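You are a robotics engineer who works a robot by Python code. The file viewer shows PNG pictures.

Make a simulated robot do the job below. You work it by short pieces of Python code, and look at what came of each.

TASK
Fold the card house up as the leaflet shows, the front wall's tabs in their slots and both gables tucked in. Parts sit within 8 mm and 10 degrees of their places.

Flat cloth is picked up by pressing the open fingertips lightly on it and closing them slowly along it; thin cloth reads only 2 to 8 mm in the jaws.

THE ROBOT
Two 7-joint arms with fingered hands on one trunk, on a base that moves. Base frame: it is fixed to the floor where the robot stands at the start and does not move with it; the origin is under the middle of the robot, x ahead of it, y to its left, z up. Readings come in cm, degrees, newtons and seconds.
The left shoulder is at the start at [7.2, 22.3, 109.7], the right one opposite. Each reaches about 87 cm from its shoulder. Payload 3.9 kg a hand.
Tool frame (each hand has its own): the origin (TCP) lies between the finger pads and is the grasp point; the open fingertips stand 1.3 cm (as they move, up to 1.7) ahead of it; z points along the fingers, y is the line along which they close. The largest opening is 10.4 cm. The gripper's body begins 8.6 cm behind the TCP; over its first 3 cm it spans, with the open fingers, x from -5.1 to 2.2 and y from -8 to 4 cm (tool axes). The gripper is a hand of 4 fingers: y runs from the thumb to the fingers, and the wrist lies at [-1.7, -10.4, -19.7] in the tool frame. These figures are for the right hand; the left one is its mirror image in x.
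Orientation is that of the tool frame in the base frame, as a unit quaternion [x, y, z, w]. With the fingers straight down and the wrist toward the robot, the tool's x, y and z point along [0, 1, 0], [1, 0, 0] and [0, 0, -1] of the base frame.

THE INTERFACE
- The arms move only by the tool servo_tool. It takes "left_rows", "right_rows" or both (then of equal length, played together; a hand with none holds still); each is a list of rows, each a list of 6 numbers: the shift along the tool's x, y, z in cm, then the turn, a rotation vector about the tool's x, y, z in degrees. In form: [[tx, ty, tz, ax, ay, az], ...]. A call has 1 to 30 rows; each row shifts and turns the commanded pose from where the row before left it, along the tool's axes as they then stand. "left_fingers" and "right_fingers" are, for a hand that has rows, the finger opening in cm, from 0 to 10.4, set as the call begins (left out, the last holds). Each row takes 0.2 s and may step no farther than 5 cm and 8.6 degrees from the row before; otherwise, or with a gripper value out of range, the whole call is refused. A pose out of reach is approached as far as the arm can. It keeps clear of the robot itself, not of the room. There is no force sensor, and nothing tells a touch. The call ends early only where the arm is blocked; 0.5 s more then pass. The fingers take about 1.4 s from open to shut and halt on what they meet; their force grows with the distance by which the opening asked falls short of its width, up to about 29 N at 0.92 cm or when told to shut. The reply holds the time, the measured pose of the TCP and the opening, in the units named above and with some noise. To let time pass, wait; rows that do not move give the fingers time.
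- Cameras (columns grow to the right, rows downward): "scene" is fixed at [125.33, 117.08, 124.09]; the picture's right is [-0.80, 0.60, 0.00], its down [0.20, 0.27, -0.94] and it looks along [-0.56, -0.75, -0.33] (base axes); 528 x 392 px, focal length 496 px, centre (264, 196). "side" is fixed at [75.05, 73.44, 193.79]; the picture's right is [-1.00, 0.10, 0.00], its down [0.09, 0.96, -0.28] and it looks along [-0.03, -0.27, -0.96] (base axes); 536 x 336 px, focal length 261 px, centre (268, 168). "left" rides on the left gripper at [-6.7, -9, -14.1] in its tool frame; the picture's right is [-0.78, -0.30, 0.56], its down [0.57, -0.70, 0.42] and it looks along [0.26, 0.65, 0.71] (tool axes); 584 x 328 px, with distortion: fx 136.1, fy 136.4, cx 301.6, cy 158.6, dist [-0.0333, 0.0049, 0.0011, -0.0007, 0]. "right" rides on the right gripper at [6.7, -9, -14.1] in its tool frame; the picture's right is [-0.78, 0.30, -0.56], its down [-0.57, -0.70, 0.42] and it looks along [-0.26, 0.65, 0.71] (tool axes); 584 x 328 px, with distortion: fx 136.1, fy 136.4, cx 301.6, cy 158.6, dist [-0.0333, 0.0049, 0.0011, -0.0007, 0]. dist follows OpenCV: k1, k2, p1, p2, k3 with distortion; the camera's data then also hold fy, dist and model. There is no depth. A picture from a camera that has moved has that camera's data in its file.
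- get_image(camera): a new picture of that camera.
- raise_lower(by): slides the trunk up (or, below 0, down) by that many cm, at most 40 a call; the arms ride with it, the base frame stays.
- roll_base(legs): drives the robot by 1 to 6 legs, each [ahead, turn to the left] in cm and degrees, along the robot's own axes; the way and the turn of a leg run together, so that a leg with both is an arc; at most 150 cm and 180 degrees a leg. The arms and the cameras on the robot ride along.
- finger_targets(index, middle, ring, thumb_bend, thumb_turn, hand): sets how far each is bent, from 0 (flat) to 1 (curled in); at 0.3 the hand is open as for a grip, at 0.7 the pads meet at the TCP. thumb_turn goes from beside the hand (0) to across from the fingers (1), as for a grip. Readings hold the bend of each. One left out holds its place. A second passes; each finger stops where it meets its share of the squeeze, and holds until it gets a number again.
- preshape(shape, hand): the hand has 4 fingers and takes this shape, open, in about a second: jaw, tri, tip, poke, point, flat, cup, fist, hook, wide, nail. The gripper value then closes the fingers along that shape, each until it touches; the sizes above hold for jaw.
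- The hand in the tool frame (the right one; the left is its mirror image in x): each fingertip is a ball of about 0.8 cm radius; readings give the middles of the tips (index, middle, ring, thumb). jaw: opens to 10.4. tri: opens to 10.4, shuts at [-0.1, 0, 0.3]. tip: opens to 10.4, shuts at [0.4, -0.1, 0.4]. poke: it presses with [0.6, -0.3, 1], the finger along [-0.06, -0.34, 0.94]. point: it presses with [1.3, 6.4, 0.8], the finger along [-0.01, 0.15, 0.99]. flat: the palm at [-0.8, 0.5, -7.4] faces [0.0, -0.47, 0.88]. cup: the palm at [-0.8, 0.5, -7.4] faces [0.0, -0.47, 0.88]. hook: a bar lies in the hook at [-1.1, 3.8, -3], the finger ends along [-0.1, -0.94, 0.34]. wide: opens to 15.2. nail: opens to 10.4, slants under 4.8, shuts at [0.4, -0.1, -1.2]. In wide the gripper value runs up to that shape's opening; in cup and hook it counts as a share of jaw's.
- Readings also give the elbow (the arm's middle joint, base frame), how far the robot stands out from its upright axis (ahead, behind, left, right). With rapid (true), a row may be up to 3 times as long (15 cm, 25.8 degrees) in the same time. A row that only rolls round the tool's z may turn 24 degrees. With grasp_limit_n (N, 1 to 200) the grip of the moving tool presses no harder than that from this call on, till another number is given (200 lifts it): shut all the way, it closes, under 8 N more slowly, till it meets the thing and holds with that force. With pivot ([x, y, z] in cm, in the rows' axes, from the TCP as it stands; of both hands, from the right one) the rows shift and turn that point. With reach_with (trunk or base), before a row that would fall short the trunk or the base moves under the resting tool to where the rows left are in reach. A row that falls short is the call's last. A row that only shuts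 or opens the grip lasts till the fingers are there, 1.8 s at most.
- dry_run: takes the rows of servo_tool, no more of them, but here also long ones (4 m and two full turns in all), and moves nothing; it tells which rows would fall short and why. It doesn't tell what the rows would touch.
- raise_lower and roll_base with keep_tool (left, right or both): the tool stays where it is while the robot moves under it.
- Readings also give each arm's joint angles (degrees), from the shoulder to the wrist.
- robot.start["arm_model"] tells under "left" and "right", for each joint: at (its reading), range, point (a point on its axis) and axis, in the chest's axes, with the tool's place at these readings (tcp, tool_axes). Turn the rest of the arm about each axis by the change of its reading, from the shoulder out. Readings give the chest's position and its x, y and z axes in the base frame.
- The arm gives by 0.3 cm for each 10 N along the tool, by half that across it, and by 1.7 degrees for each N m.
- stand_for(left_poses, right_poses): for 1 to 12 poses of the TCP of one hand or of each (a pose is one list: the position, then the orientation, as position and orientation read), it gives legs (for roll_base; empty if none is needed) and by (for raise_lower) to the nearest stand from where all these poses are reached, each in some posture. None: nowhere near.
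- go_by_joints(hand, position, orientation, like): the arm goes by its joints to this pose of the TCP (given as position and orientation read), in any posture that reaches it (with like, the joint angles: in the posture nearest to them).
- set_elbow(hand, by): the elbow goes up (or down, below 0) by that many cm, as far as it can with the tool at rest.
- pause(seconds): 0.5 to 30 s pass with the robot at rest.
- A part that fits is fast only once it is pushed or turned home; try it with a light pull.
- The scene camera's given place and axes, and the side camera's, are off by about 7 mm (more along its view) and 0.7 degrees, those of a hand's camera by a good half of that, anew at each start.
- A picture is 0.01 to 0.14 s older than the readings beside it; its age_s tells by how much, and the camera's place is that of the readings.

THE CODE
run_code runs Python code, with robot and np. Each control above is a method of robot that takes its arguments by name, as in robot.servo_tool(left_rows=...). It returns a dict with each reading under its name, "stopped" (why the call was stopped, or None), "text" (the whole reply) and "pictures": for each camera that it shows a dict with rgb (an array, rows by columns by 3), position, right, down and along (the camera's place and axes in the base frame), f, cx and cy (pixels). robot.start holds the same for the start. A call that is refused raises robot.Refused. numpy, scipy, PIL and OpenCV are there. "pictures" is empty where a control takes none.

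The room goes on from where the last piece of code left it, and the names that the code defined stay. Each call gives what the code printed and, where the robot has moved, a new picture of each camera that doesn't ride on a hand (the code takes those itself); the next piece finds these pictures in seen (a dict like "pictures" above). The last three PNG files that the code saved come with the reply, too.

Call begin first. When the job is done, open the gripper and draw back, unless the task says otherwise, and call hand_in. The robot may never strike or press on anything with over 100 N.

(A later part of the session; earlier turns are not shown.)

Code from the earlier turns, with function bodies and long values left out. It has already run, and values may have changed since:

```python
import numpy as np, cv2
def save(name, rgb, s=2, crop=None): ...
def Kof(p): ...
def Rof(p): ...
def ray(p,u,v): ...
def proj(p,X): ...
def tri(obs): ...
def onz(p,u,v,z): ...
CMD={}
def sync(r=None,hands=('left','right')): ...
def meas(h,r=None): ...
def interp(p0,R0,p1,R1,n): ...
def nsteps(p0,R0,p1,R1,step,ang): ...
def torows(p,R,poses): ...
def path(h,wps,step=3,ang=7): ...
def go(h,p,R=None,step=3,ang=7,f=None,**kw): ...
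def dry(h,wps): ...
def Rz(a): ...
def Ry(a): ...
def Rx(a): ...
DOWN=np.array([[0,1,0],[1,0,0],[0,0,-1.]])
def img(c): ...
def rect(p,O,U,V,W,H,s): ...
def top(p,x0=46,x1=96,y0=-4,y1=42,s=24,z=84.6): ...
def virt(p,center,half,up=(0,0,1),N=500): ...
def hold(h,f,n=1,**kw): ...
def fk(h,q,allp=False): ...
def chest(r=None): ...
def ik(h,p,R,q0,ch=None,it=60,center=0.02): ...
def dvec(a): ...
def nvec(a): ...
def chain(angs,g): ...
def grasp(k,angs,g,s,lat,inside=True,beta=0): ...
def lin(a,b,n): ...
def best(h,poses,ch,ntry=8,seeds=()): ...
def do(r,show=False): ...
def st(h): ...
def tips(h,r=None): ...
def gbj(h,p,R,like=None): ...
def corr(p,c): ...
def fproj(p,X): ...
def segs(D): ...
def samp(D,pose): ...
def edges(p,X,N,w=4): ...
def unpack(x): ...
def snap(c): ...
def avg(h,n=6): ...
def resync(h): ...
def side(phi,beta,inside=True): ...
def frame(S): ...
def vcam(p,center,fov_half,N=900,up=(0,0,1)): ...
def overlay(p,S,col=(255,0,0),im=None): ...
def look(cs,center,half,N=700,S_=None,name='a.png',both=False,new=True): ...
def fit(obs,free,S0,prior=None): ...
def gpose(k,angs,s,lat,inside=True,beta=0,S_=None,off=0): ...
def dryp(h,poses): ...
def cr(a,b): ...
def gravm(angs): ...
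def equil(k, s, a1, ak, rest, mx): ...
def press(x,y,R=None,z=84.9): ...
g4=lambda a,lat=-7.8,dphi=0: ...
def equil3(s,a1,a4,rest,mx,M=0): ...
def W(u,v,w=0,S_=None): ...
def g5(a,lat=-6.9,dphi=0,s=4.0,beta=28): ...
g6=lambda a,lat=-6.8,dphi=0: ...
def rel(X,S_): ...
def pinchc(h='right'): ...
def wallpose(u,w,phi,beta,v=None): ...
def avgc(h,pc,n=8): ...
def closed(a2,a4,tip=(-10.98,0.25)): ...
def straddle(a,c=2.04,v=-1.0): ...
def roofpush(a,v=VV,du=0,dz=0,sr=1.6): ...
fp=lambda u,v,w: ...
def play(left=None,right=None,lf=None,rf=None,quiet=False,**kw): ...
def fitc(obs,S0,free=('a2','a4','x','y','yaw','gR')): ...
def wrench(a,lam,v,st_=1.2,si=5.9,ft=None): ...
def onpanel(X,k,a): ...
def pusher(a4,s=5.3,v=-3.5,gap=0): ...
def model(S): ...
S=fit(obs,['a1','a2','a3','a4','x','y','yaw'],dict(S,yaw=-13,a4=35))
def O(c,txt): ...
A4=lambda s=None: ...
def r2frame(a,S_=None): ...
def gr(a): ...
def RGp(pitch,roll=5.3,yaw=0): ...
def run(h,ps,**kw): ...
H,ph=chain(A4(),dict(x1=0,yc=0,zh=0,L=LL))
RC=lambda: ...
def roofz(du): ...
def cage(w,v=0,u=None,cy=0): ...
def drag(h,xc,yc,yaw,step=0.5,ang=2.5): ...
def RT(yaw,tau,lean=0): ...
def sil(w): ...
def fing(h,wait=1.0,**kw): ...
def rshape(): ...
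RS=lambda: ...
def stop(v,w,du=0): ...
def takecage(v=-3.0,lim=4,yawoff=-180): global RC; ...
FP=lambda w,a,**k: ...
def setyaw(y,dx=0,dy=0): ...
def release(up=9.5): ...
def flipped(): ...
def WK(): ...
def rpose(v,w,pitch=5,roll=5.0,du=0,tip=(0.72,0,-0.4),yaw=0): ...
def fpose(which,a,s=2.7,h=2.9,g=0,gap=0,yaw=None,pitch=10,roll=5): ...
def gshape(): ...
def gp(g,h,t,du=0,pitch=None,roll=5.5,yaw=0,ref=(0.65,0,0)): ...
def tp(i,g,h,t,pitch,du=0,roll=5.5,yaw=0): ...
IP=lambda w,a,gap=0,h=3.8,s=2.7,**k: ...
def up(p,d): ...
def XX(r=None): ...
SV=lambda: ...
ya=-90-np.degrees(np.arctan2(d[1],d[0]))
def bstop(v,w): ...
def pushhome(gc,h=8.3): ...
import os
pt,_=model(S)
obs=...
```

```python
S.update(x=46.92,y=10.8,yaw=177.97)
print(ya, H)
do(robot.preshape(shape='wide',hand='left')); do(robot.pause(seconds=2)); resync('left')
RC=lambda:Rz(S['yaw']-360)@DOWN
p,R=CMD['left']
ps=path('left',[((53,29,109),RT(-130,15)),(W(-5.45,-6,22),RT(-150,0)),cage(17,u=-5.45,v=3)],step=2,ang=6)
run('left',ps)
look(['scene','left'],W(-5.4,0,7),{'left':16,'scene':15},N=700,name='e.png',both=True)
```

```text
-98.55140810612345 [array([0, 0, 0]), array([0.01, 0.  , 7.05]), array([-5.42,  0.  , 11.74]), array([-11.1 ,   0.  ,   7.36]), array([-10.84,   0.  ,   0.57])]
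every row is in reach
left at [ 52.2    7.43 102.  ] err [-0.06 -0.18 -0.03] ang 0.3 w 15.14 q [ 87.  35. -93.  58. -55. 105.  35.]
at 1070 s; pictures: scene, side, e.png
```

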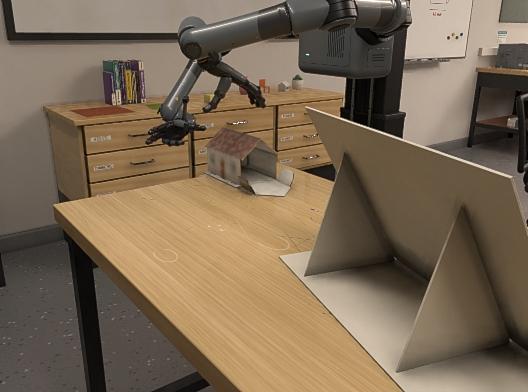

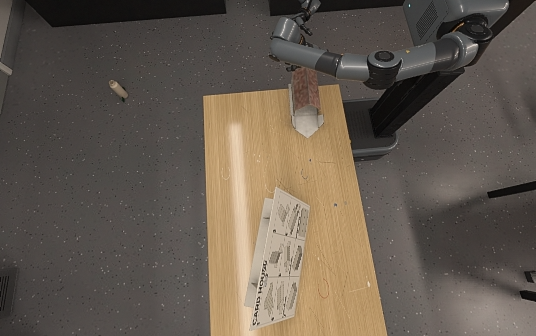

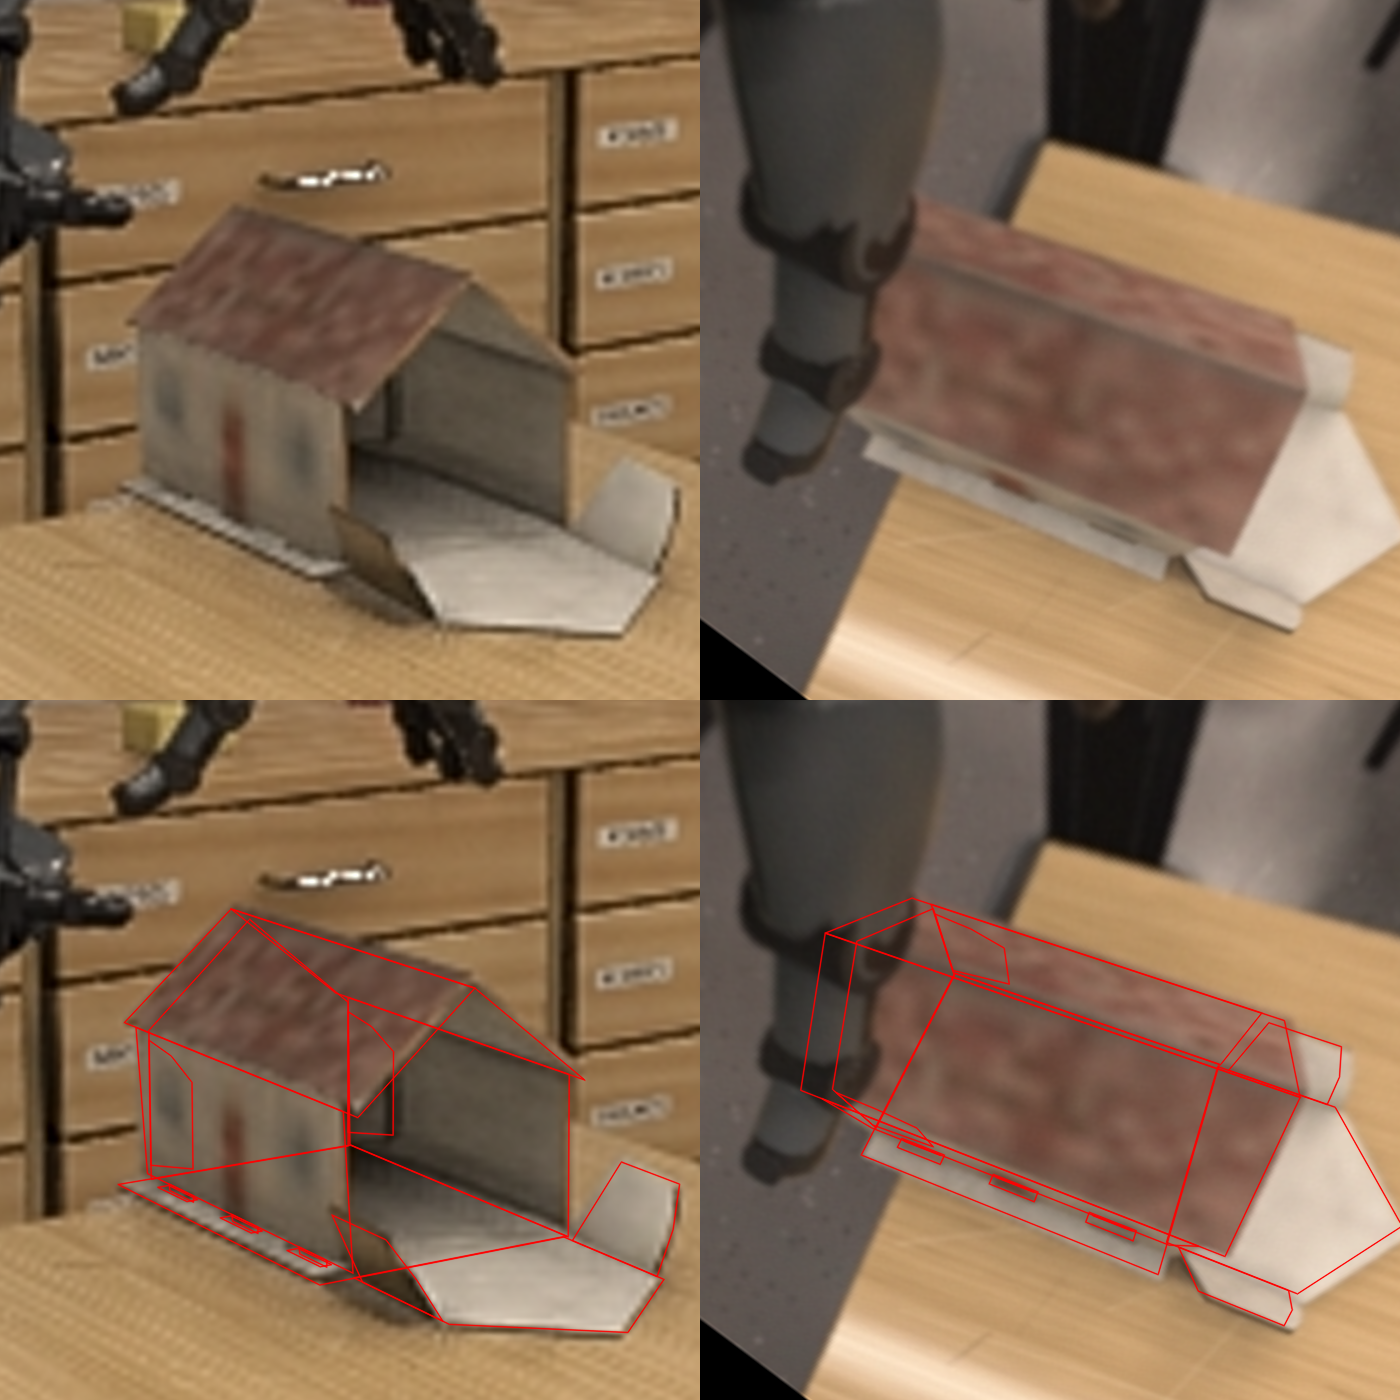

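```python
takecage(v=3,lim=3,yawoff=-360)
drag('left',54,24,178)
look(['scene','side'],W(-5.4,0,5),{'side':20,'scene':17},N=700,name='e.png',both=True)
```

```text
every row is in reach
left at [52.09  7.52 90.99] err [-0.17 -0.09 -0.14] ang 0.4 w 13.77 q [ 79.  28. -96.  48. -59.  98.  29.]
12.21
[[  0.9    1.83   5.94]
 [  1.2    4.21   5.96]
 [  1.05   6.65   6.32]
 [-12.32   3.08   6.45]]
every row is in reach
left at [53.77 20.99 90.98] err [-0.13 -0.01 -0.15] ang 0.4 w 11.92 q [ 76.  42. -98.  51. -63. 100.  17.]
at 1081 s; pictures: scene, side, e.png
```

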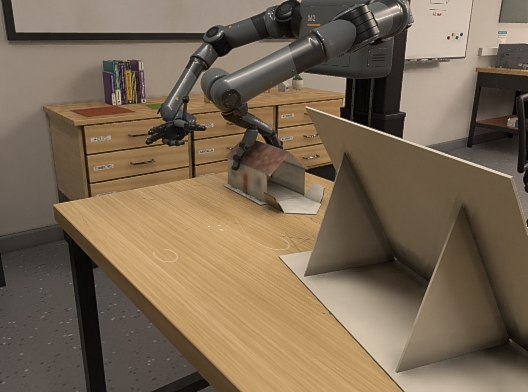

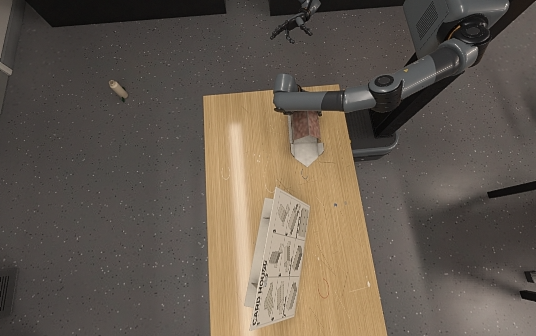

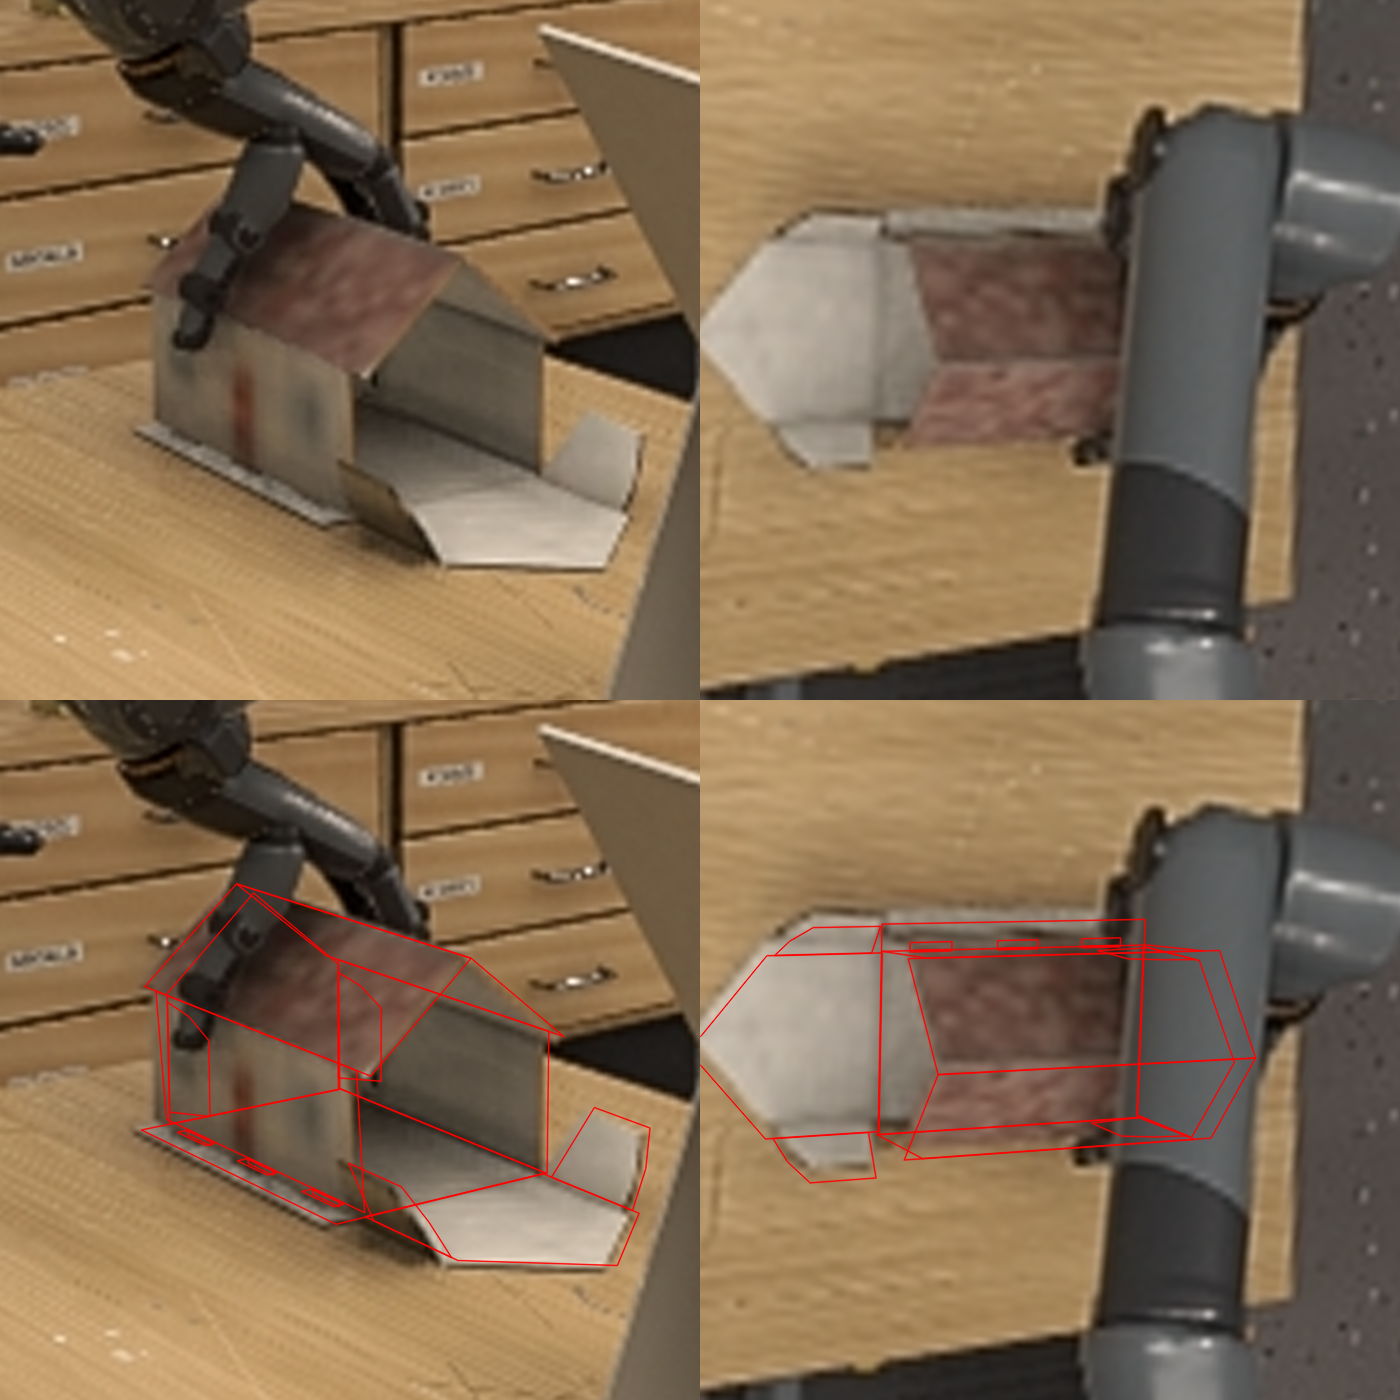

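```python
drag('left',54,24,240)
look(['scene','side'],W(-5.4,0,5),{'side':20,'scene':17},N=600,name='d.png',S_=S)
drag('left',54,24,300); S['yaw']=-60
look(['scene','side'],W(-5.4,0,5),{'side':20,'scene':17},N=700,name='e.png',both=True)
```

```text
every row is in reach
left at [56.32 22.47 91.01] err [-0.28 -0.03 -0.12] ang 0.8 w 11.39 q [ 66.  54. -89.  54. -44.  80.  59.]
every row is in reach
left at [56.65 25.6  91.07] err [ 0.05  0.1  -0.06] ang 0.6 w 11.37 q [ 58.  76. -87.  84. -43.  36. 107.]
at 1092 s; pictures: scene, side, d.png, e.png
```

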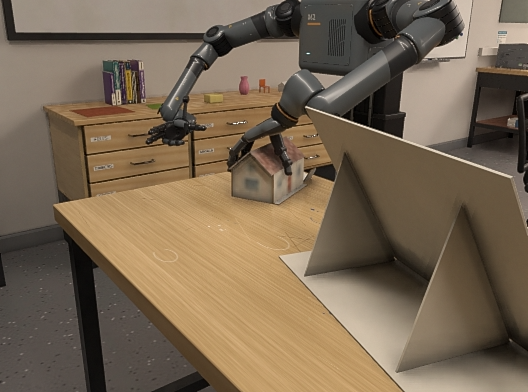

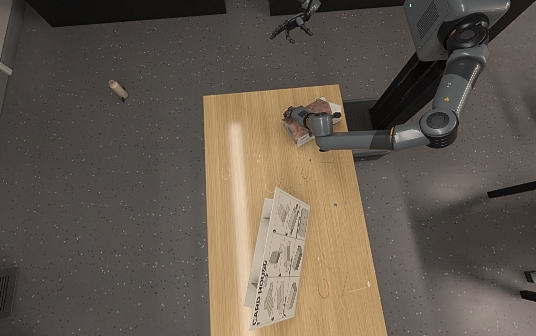

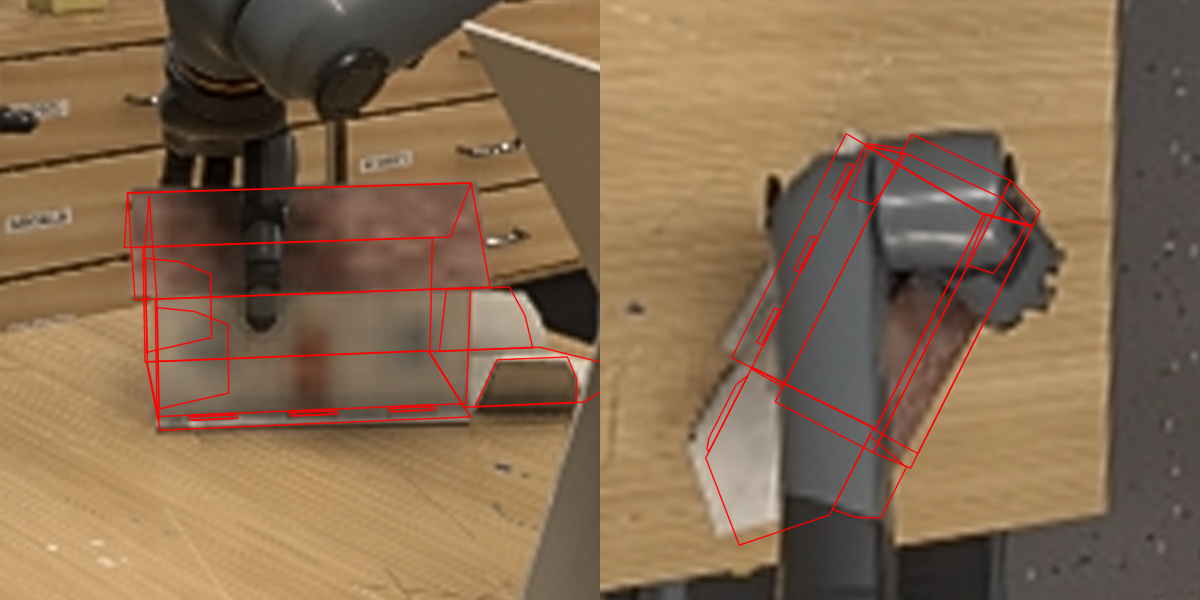

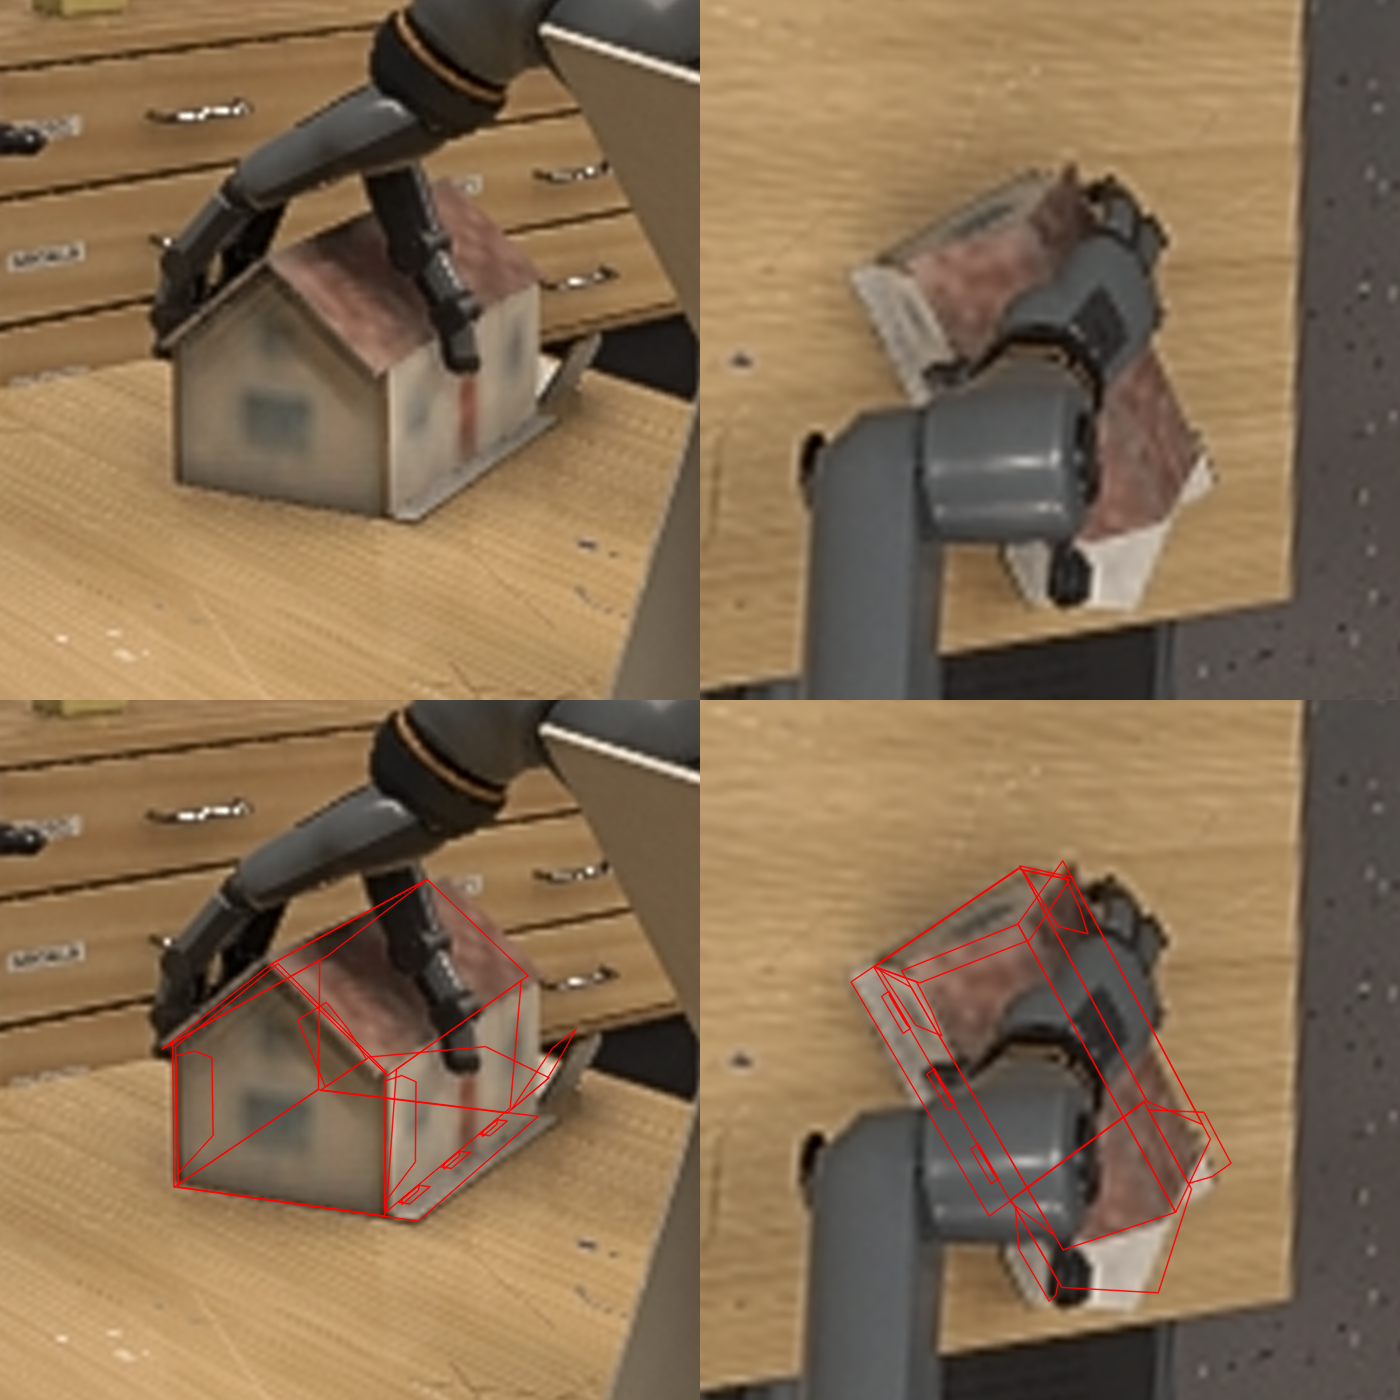

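```python
drag('left',54,24,-55)
release(9.5); resync('left')
c=W(-5.45,0,15.8)
ps=path('left',[(c,Rz(-60)@DOWN)]+[(c,Rz(y)@DOWN) for y in (-100,-140,-180,-210,-236)],step=2,ang=7)
run('left',ps)
look(['scene','side','left'],W(-5.4,0,5),{'side':20,'scene':17,'left':18},N=650,name='e.png',both=True)
```

```text
every row is in reach
left at [56.39 25.8  91.22] err [-0.07  0.08  0.09] ang 0.5 w 11.11 q [ 59.  78. -88.  86. -44.  32. 113.]
every row is in reach
left at [ 56.48  25.84 100.55] err [ 0.02  0.12 -0.08] ang 0.5 w 13.93 q [ 68.  86. -87.  92. -48.  40. 122.]
every row is in reach
left at [ 53.9   23.93 100.76] err [-0.1  -0.07 -0.07] ang 0.4 w 13.93 q [  93.   52. -104.   75.  -83.  104.  -20.]
at 1105 s; pictures: scene, side, e.png
```

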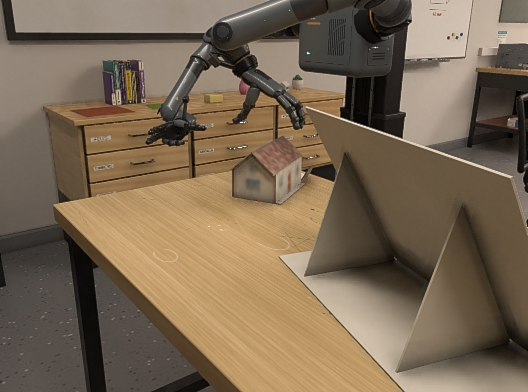

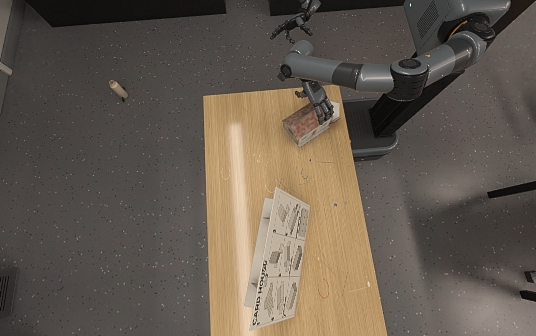

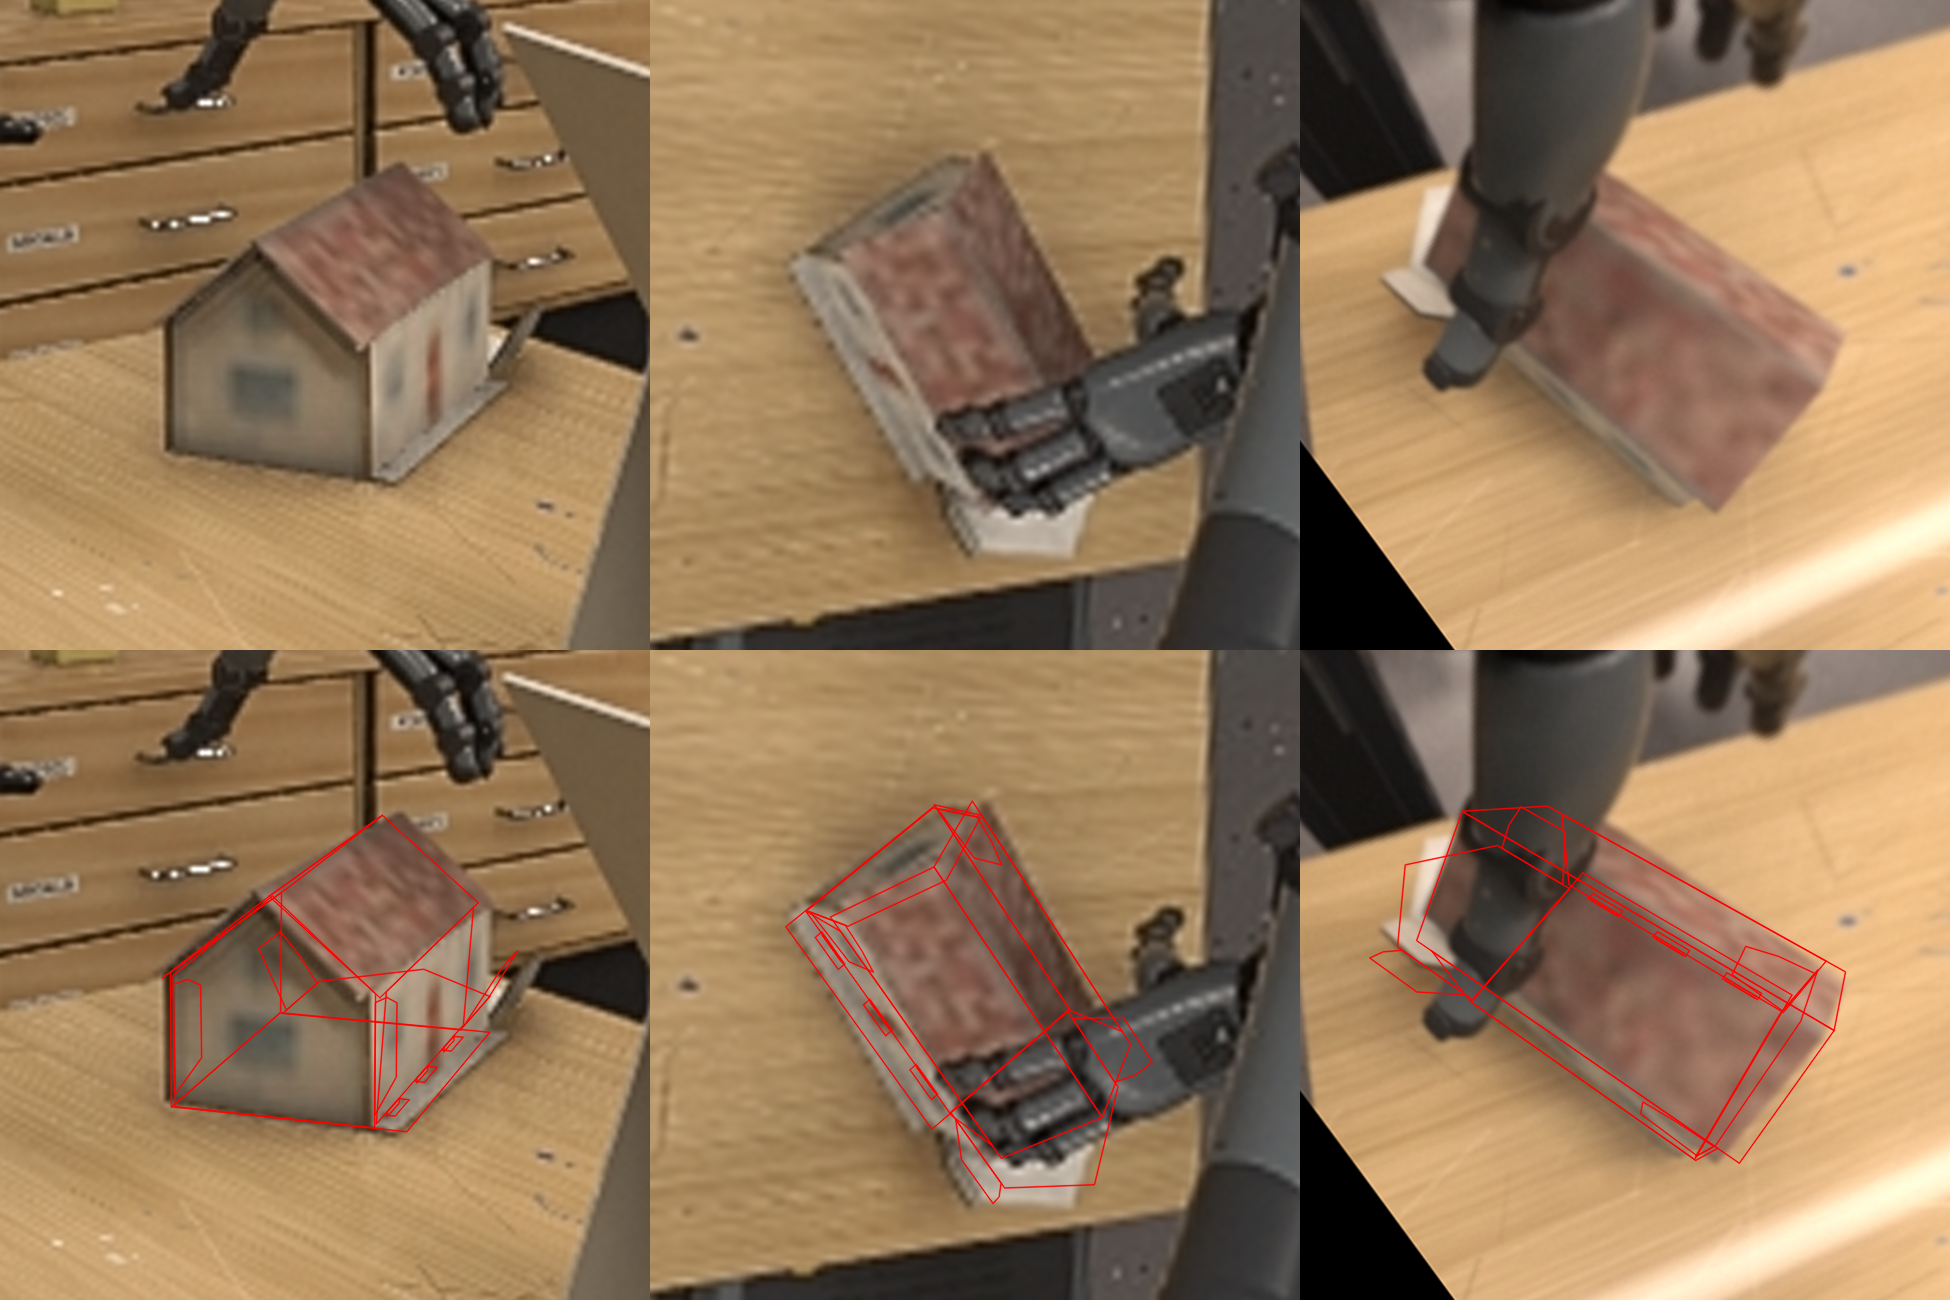

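```python
obs=O('scene','r11L 256 243;r11R 400 163;r21L 362 350;r21R 497 257;flfL 168 450;flnL 392 482;flnR 507 383')+O('side','flnL 140 265;flnR 268 478;r10L 336 152;gRap 425 555')+O('left','r10L 417 513;r11L 527 385;r21L 544 335;flfL 380 505')
S1=fit(obs,['x','y','yaw'],S); S.update(x=S1['x'],y=S1['y'],yaw=S1['yaw'])
RC=lambda:Rz(S['yaw']-180)@DOWN
print(dryp('left',path('left',[cage(14,u=-5.45,v=0),cage(6.1,u=-5.45,v=0)],step=1.5)))
```

```text
{'x': 56.44, 'y': 19.36, 'yaw': -60.07} res [0.08 0.16 0.17 0.15 0.07 0.07 0.22 0.09 0.34 0.1  0.09 0.11 0.28 0.07
 0.25]
every row is in reach
True
at 1105 s; pictures: scene, side
```

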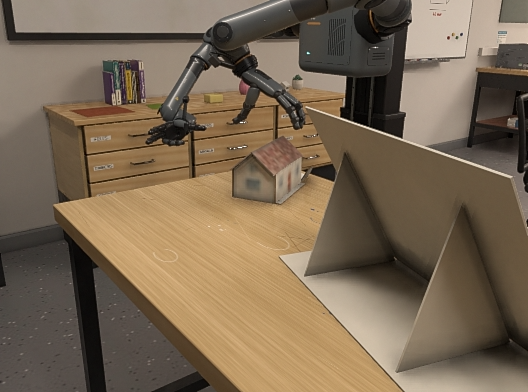

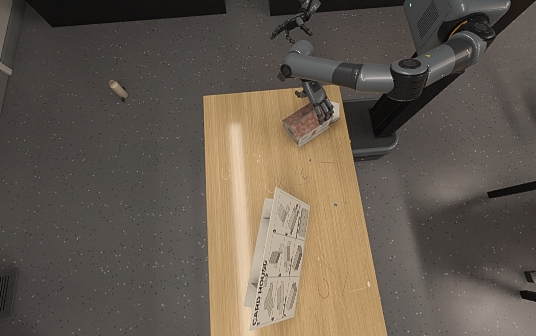

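```python
takecage(v=-3,lim=3,yawoff=-180)
drag('left',53,24,3)
look(['scene','side','left'],W(-5.4,0,5),{'side':20,'scene':17,'left':18},N=650,name='e.png',both=True)
```

```text
every row is in reach
left at [50.97 22.52 90.98] err [-0.15 -0.07 -0.15] ang 0.5 w 13.75 q [  85.   48. -105.   78.  -88.   96.  -16.]
12.08
[[-11.75  -1.94   5.89]
 [-11.75  -4.32   5.82]
 [-11.73  -6.74   6.21]
 [  1.47  -3.16   6.14]]
every row is in reach
left at [53.03 20.98 91.19] err [-0.13 -0.02  0.06] ang 0.4 w 10.98 q [ 75.  45. -95.  54. -62. 100.  22.]
at 1115 s; pictures: scene, side, e.png
```

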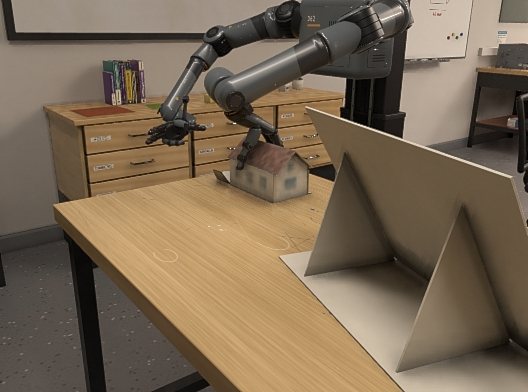

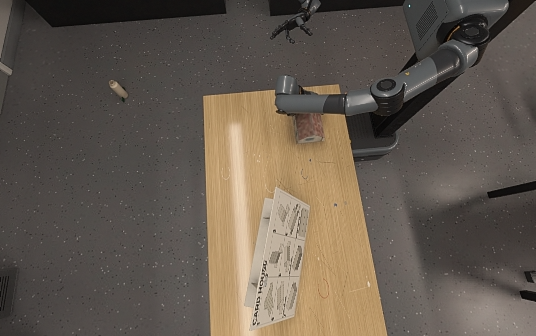

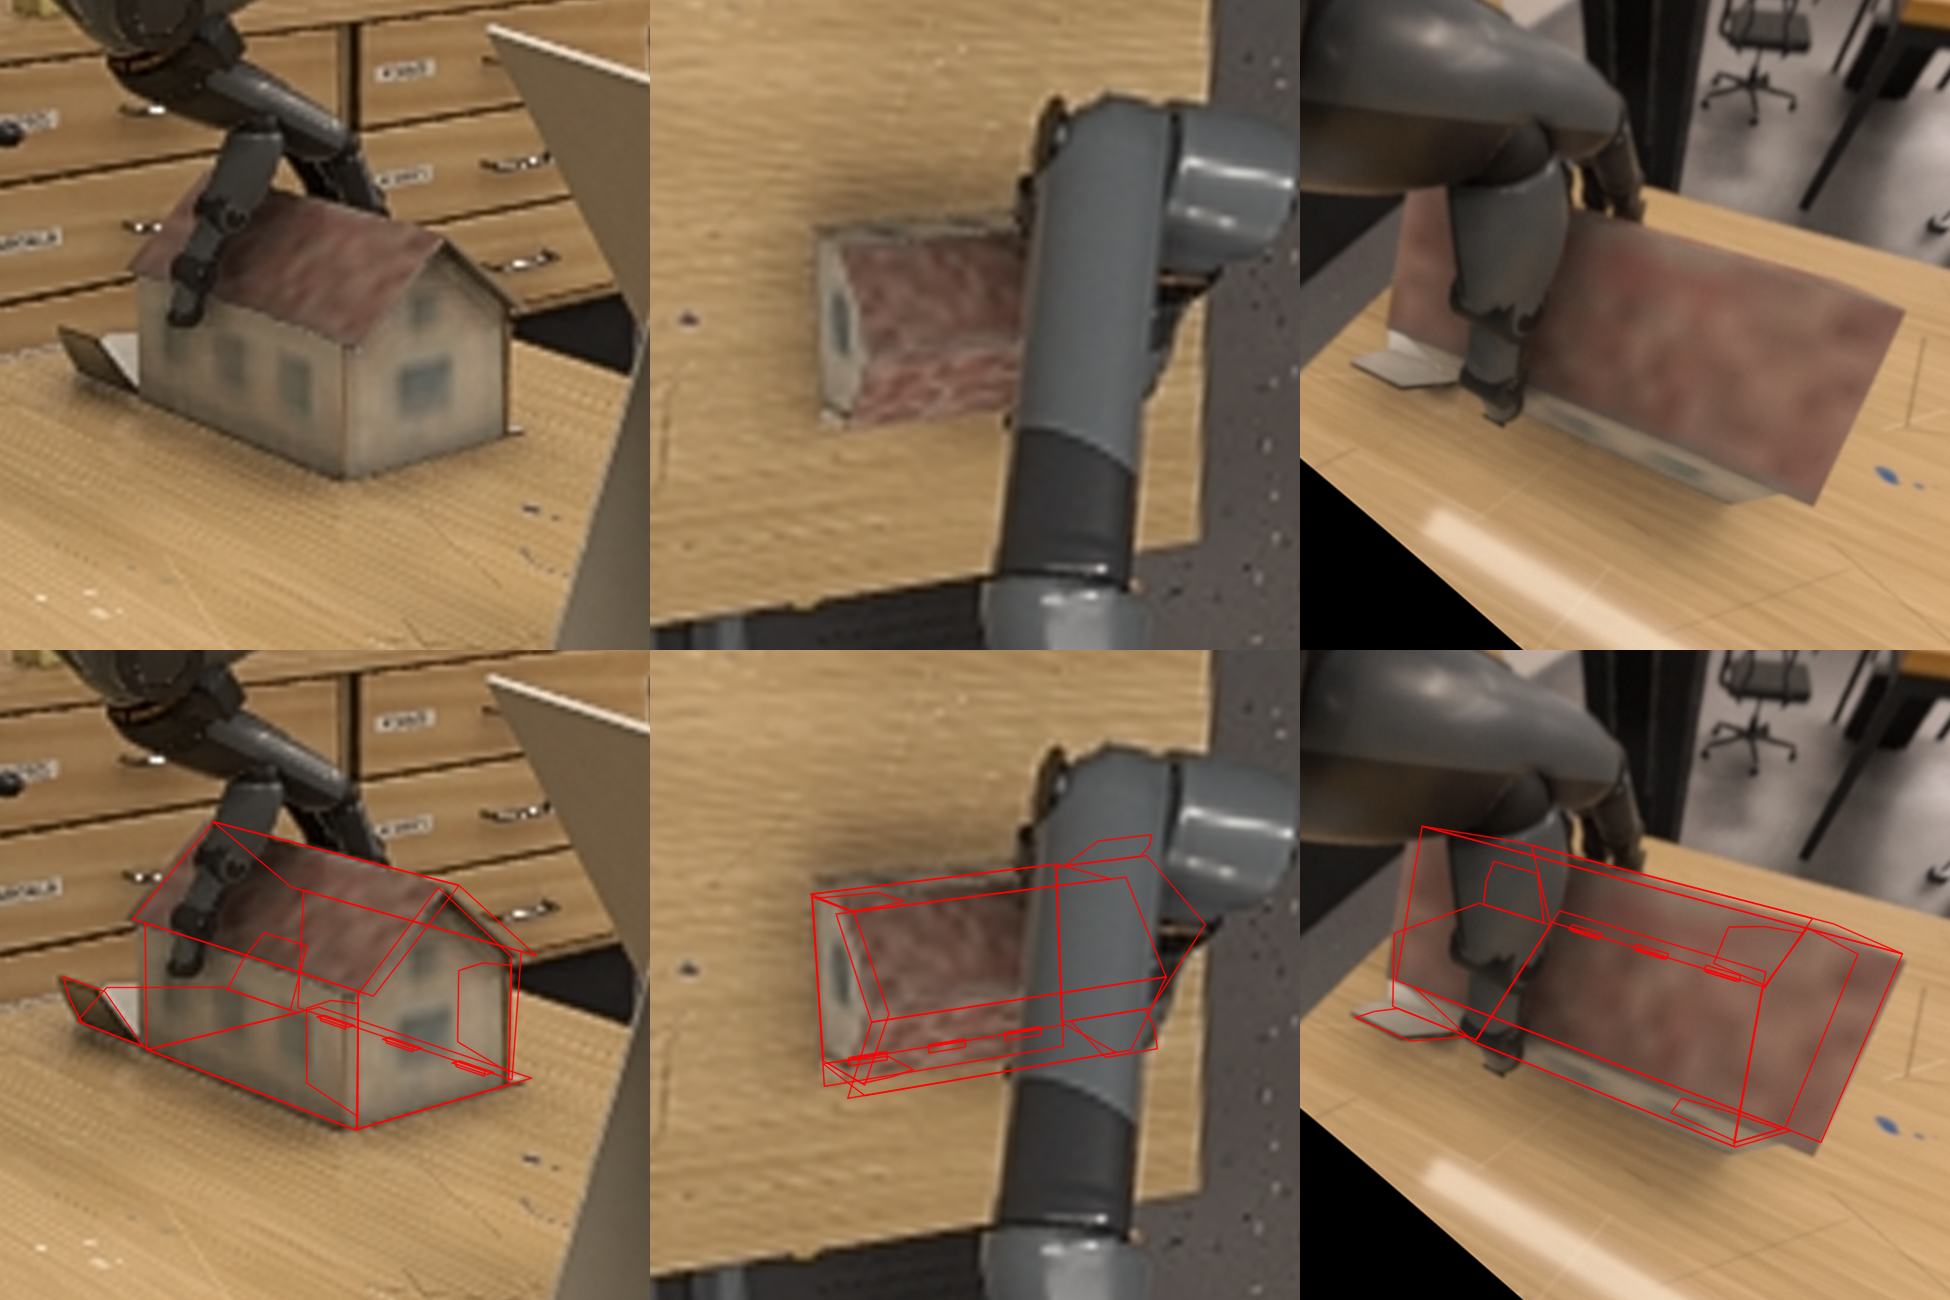

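```python
drag('left',52,11.3,3)
S['yaw']=0
r=do(robot.raise_lower(by=-8,keep_tool='both')); resync('right'); st('left'); st('right'); print(CMD['left'][0])
run('right',path('right',[rpose(-30,8,pitch=0,du=3)],step=2))
look(['scene','right','left'],W(-5.4,-5,5),{'right':17,'scene':17,'left':18},N=650,name='e.png',both=True)
```

```text
every row is in reach
left at [52.23  8.17 91.21] err [ 0.07 -0.13  0.08] ang 0.6 w 11.34 q [ 78.  30. -96.  49. -58.  98.  33.]
left [52.23  8.21 91.31] q [84.4, 35.5, -93.2, 56.7, -55.1, 102.4, 37.8] el [37.27, 28.47, 118.18] w 11.0
right [ 54.29 -18.39  92.23] q [50.7, 79.6, -85.7, 90.3, -135.4, -44.1, -53.0] el [21.06, -48.3, 115.52] w 15.67
[52.16  8.3  91.13]
every row is in reach
right at [ 55.01 -18.05  92.38] err [ 0.02 -0.04  0.07] ang 0.2 w 15.67 q [  53.   78.  -86.   88. -138.  -45.  -50.]
at 1126 s; pictures: scene, side, e.png
```

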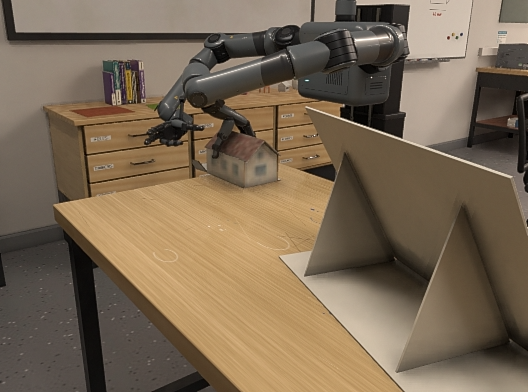

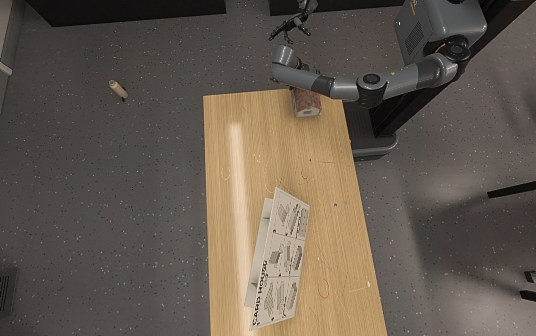

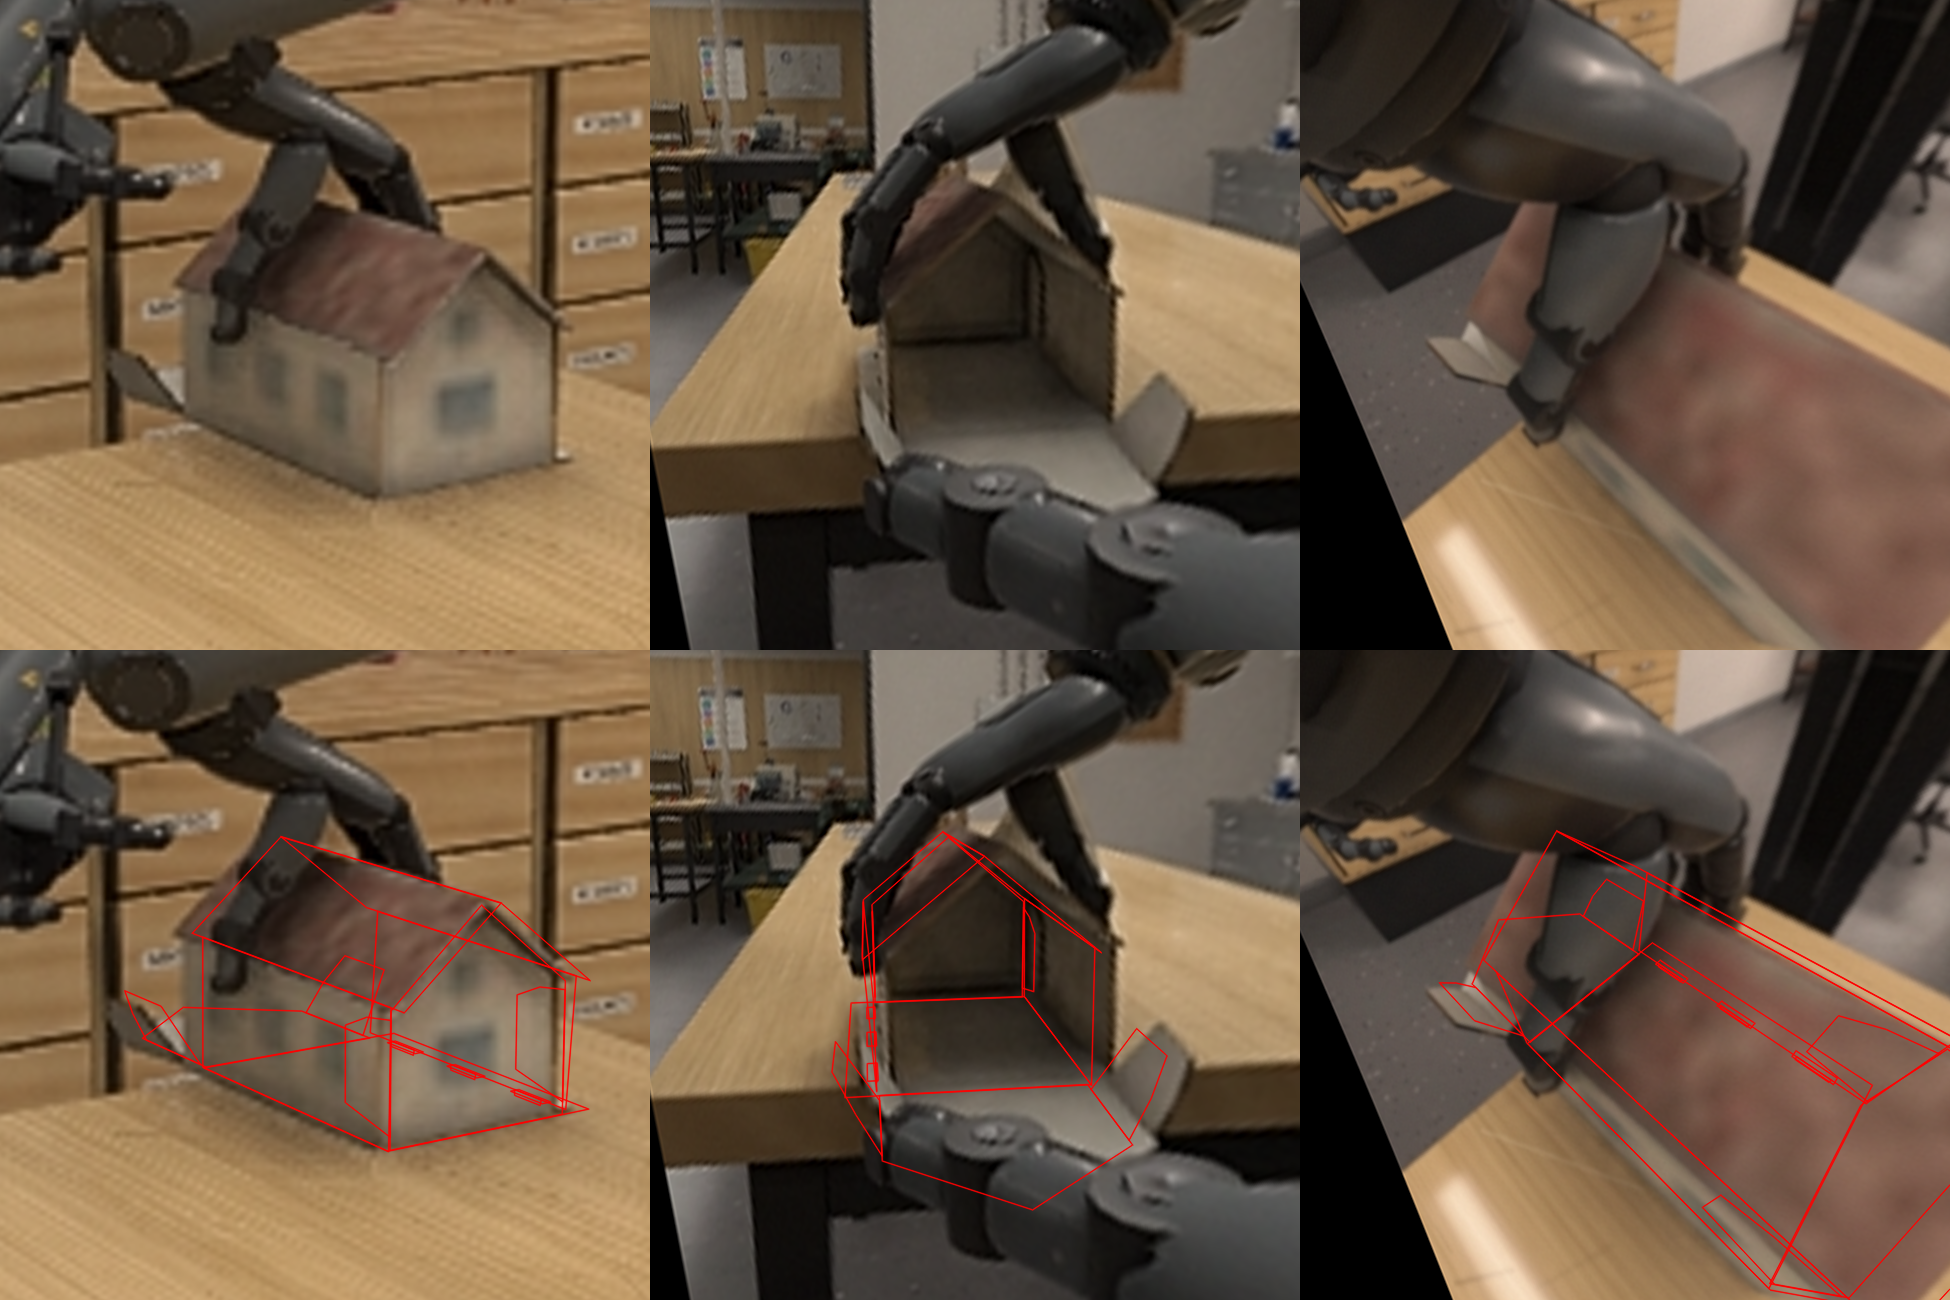

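```python
p,R=CMD['left']
r=play(left=[(p-[0,0,0.15],R),(p-[0,0,0.3],R),(p-[0,0,0.3],R)],lf=10,grasp_limit_n=4.5); print(rel(tips('left'),S))
S['x']+=0.8
ftr=gshape(); print(ftr)
run('right',path('right',[rpose(-26,1,pitch=0,du=3)],step=2))
look(['right'],W(-5.4,-9,5),11,N=1000,name='d.png')
look(['scene','side','left'],W(-5.4,-5,5),{'side':20,'scene':17,'left':18},N=650,name='e.png',both=True)
```

```text
left at [52.21  8.14 91.05] err [ 0.05 -0.16  0.22] ang 0.4 w 11.34 q [ 84.  35. -93.  56. -55. 102.  38.]
[[-11.47  -2.48   5.98]
 [-11.23  -4.91   5.68]
 [-11.22  -7.31   6.11]
 [  1.47  -3.11   6.27]]
[[ 1.67  9.1  -1.86]
 [-1.08 10.47 -1.82]
 [-2.95  0.77  0.04]
 [ 0.16 -7.41 -0.49]]
every row is in reach
right at [ 55.77 -13.81  85.3 ] err [-0.02  0.2  -0.01] ang 0.3 w 15.1 q [  48.   64.  -85.   77. -138.  -45.  -55.]
at 1133 s; pictures: scene, side, d.png, e.png
```

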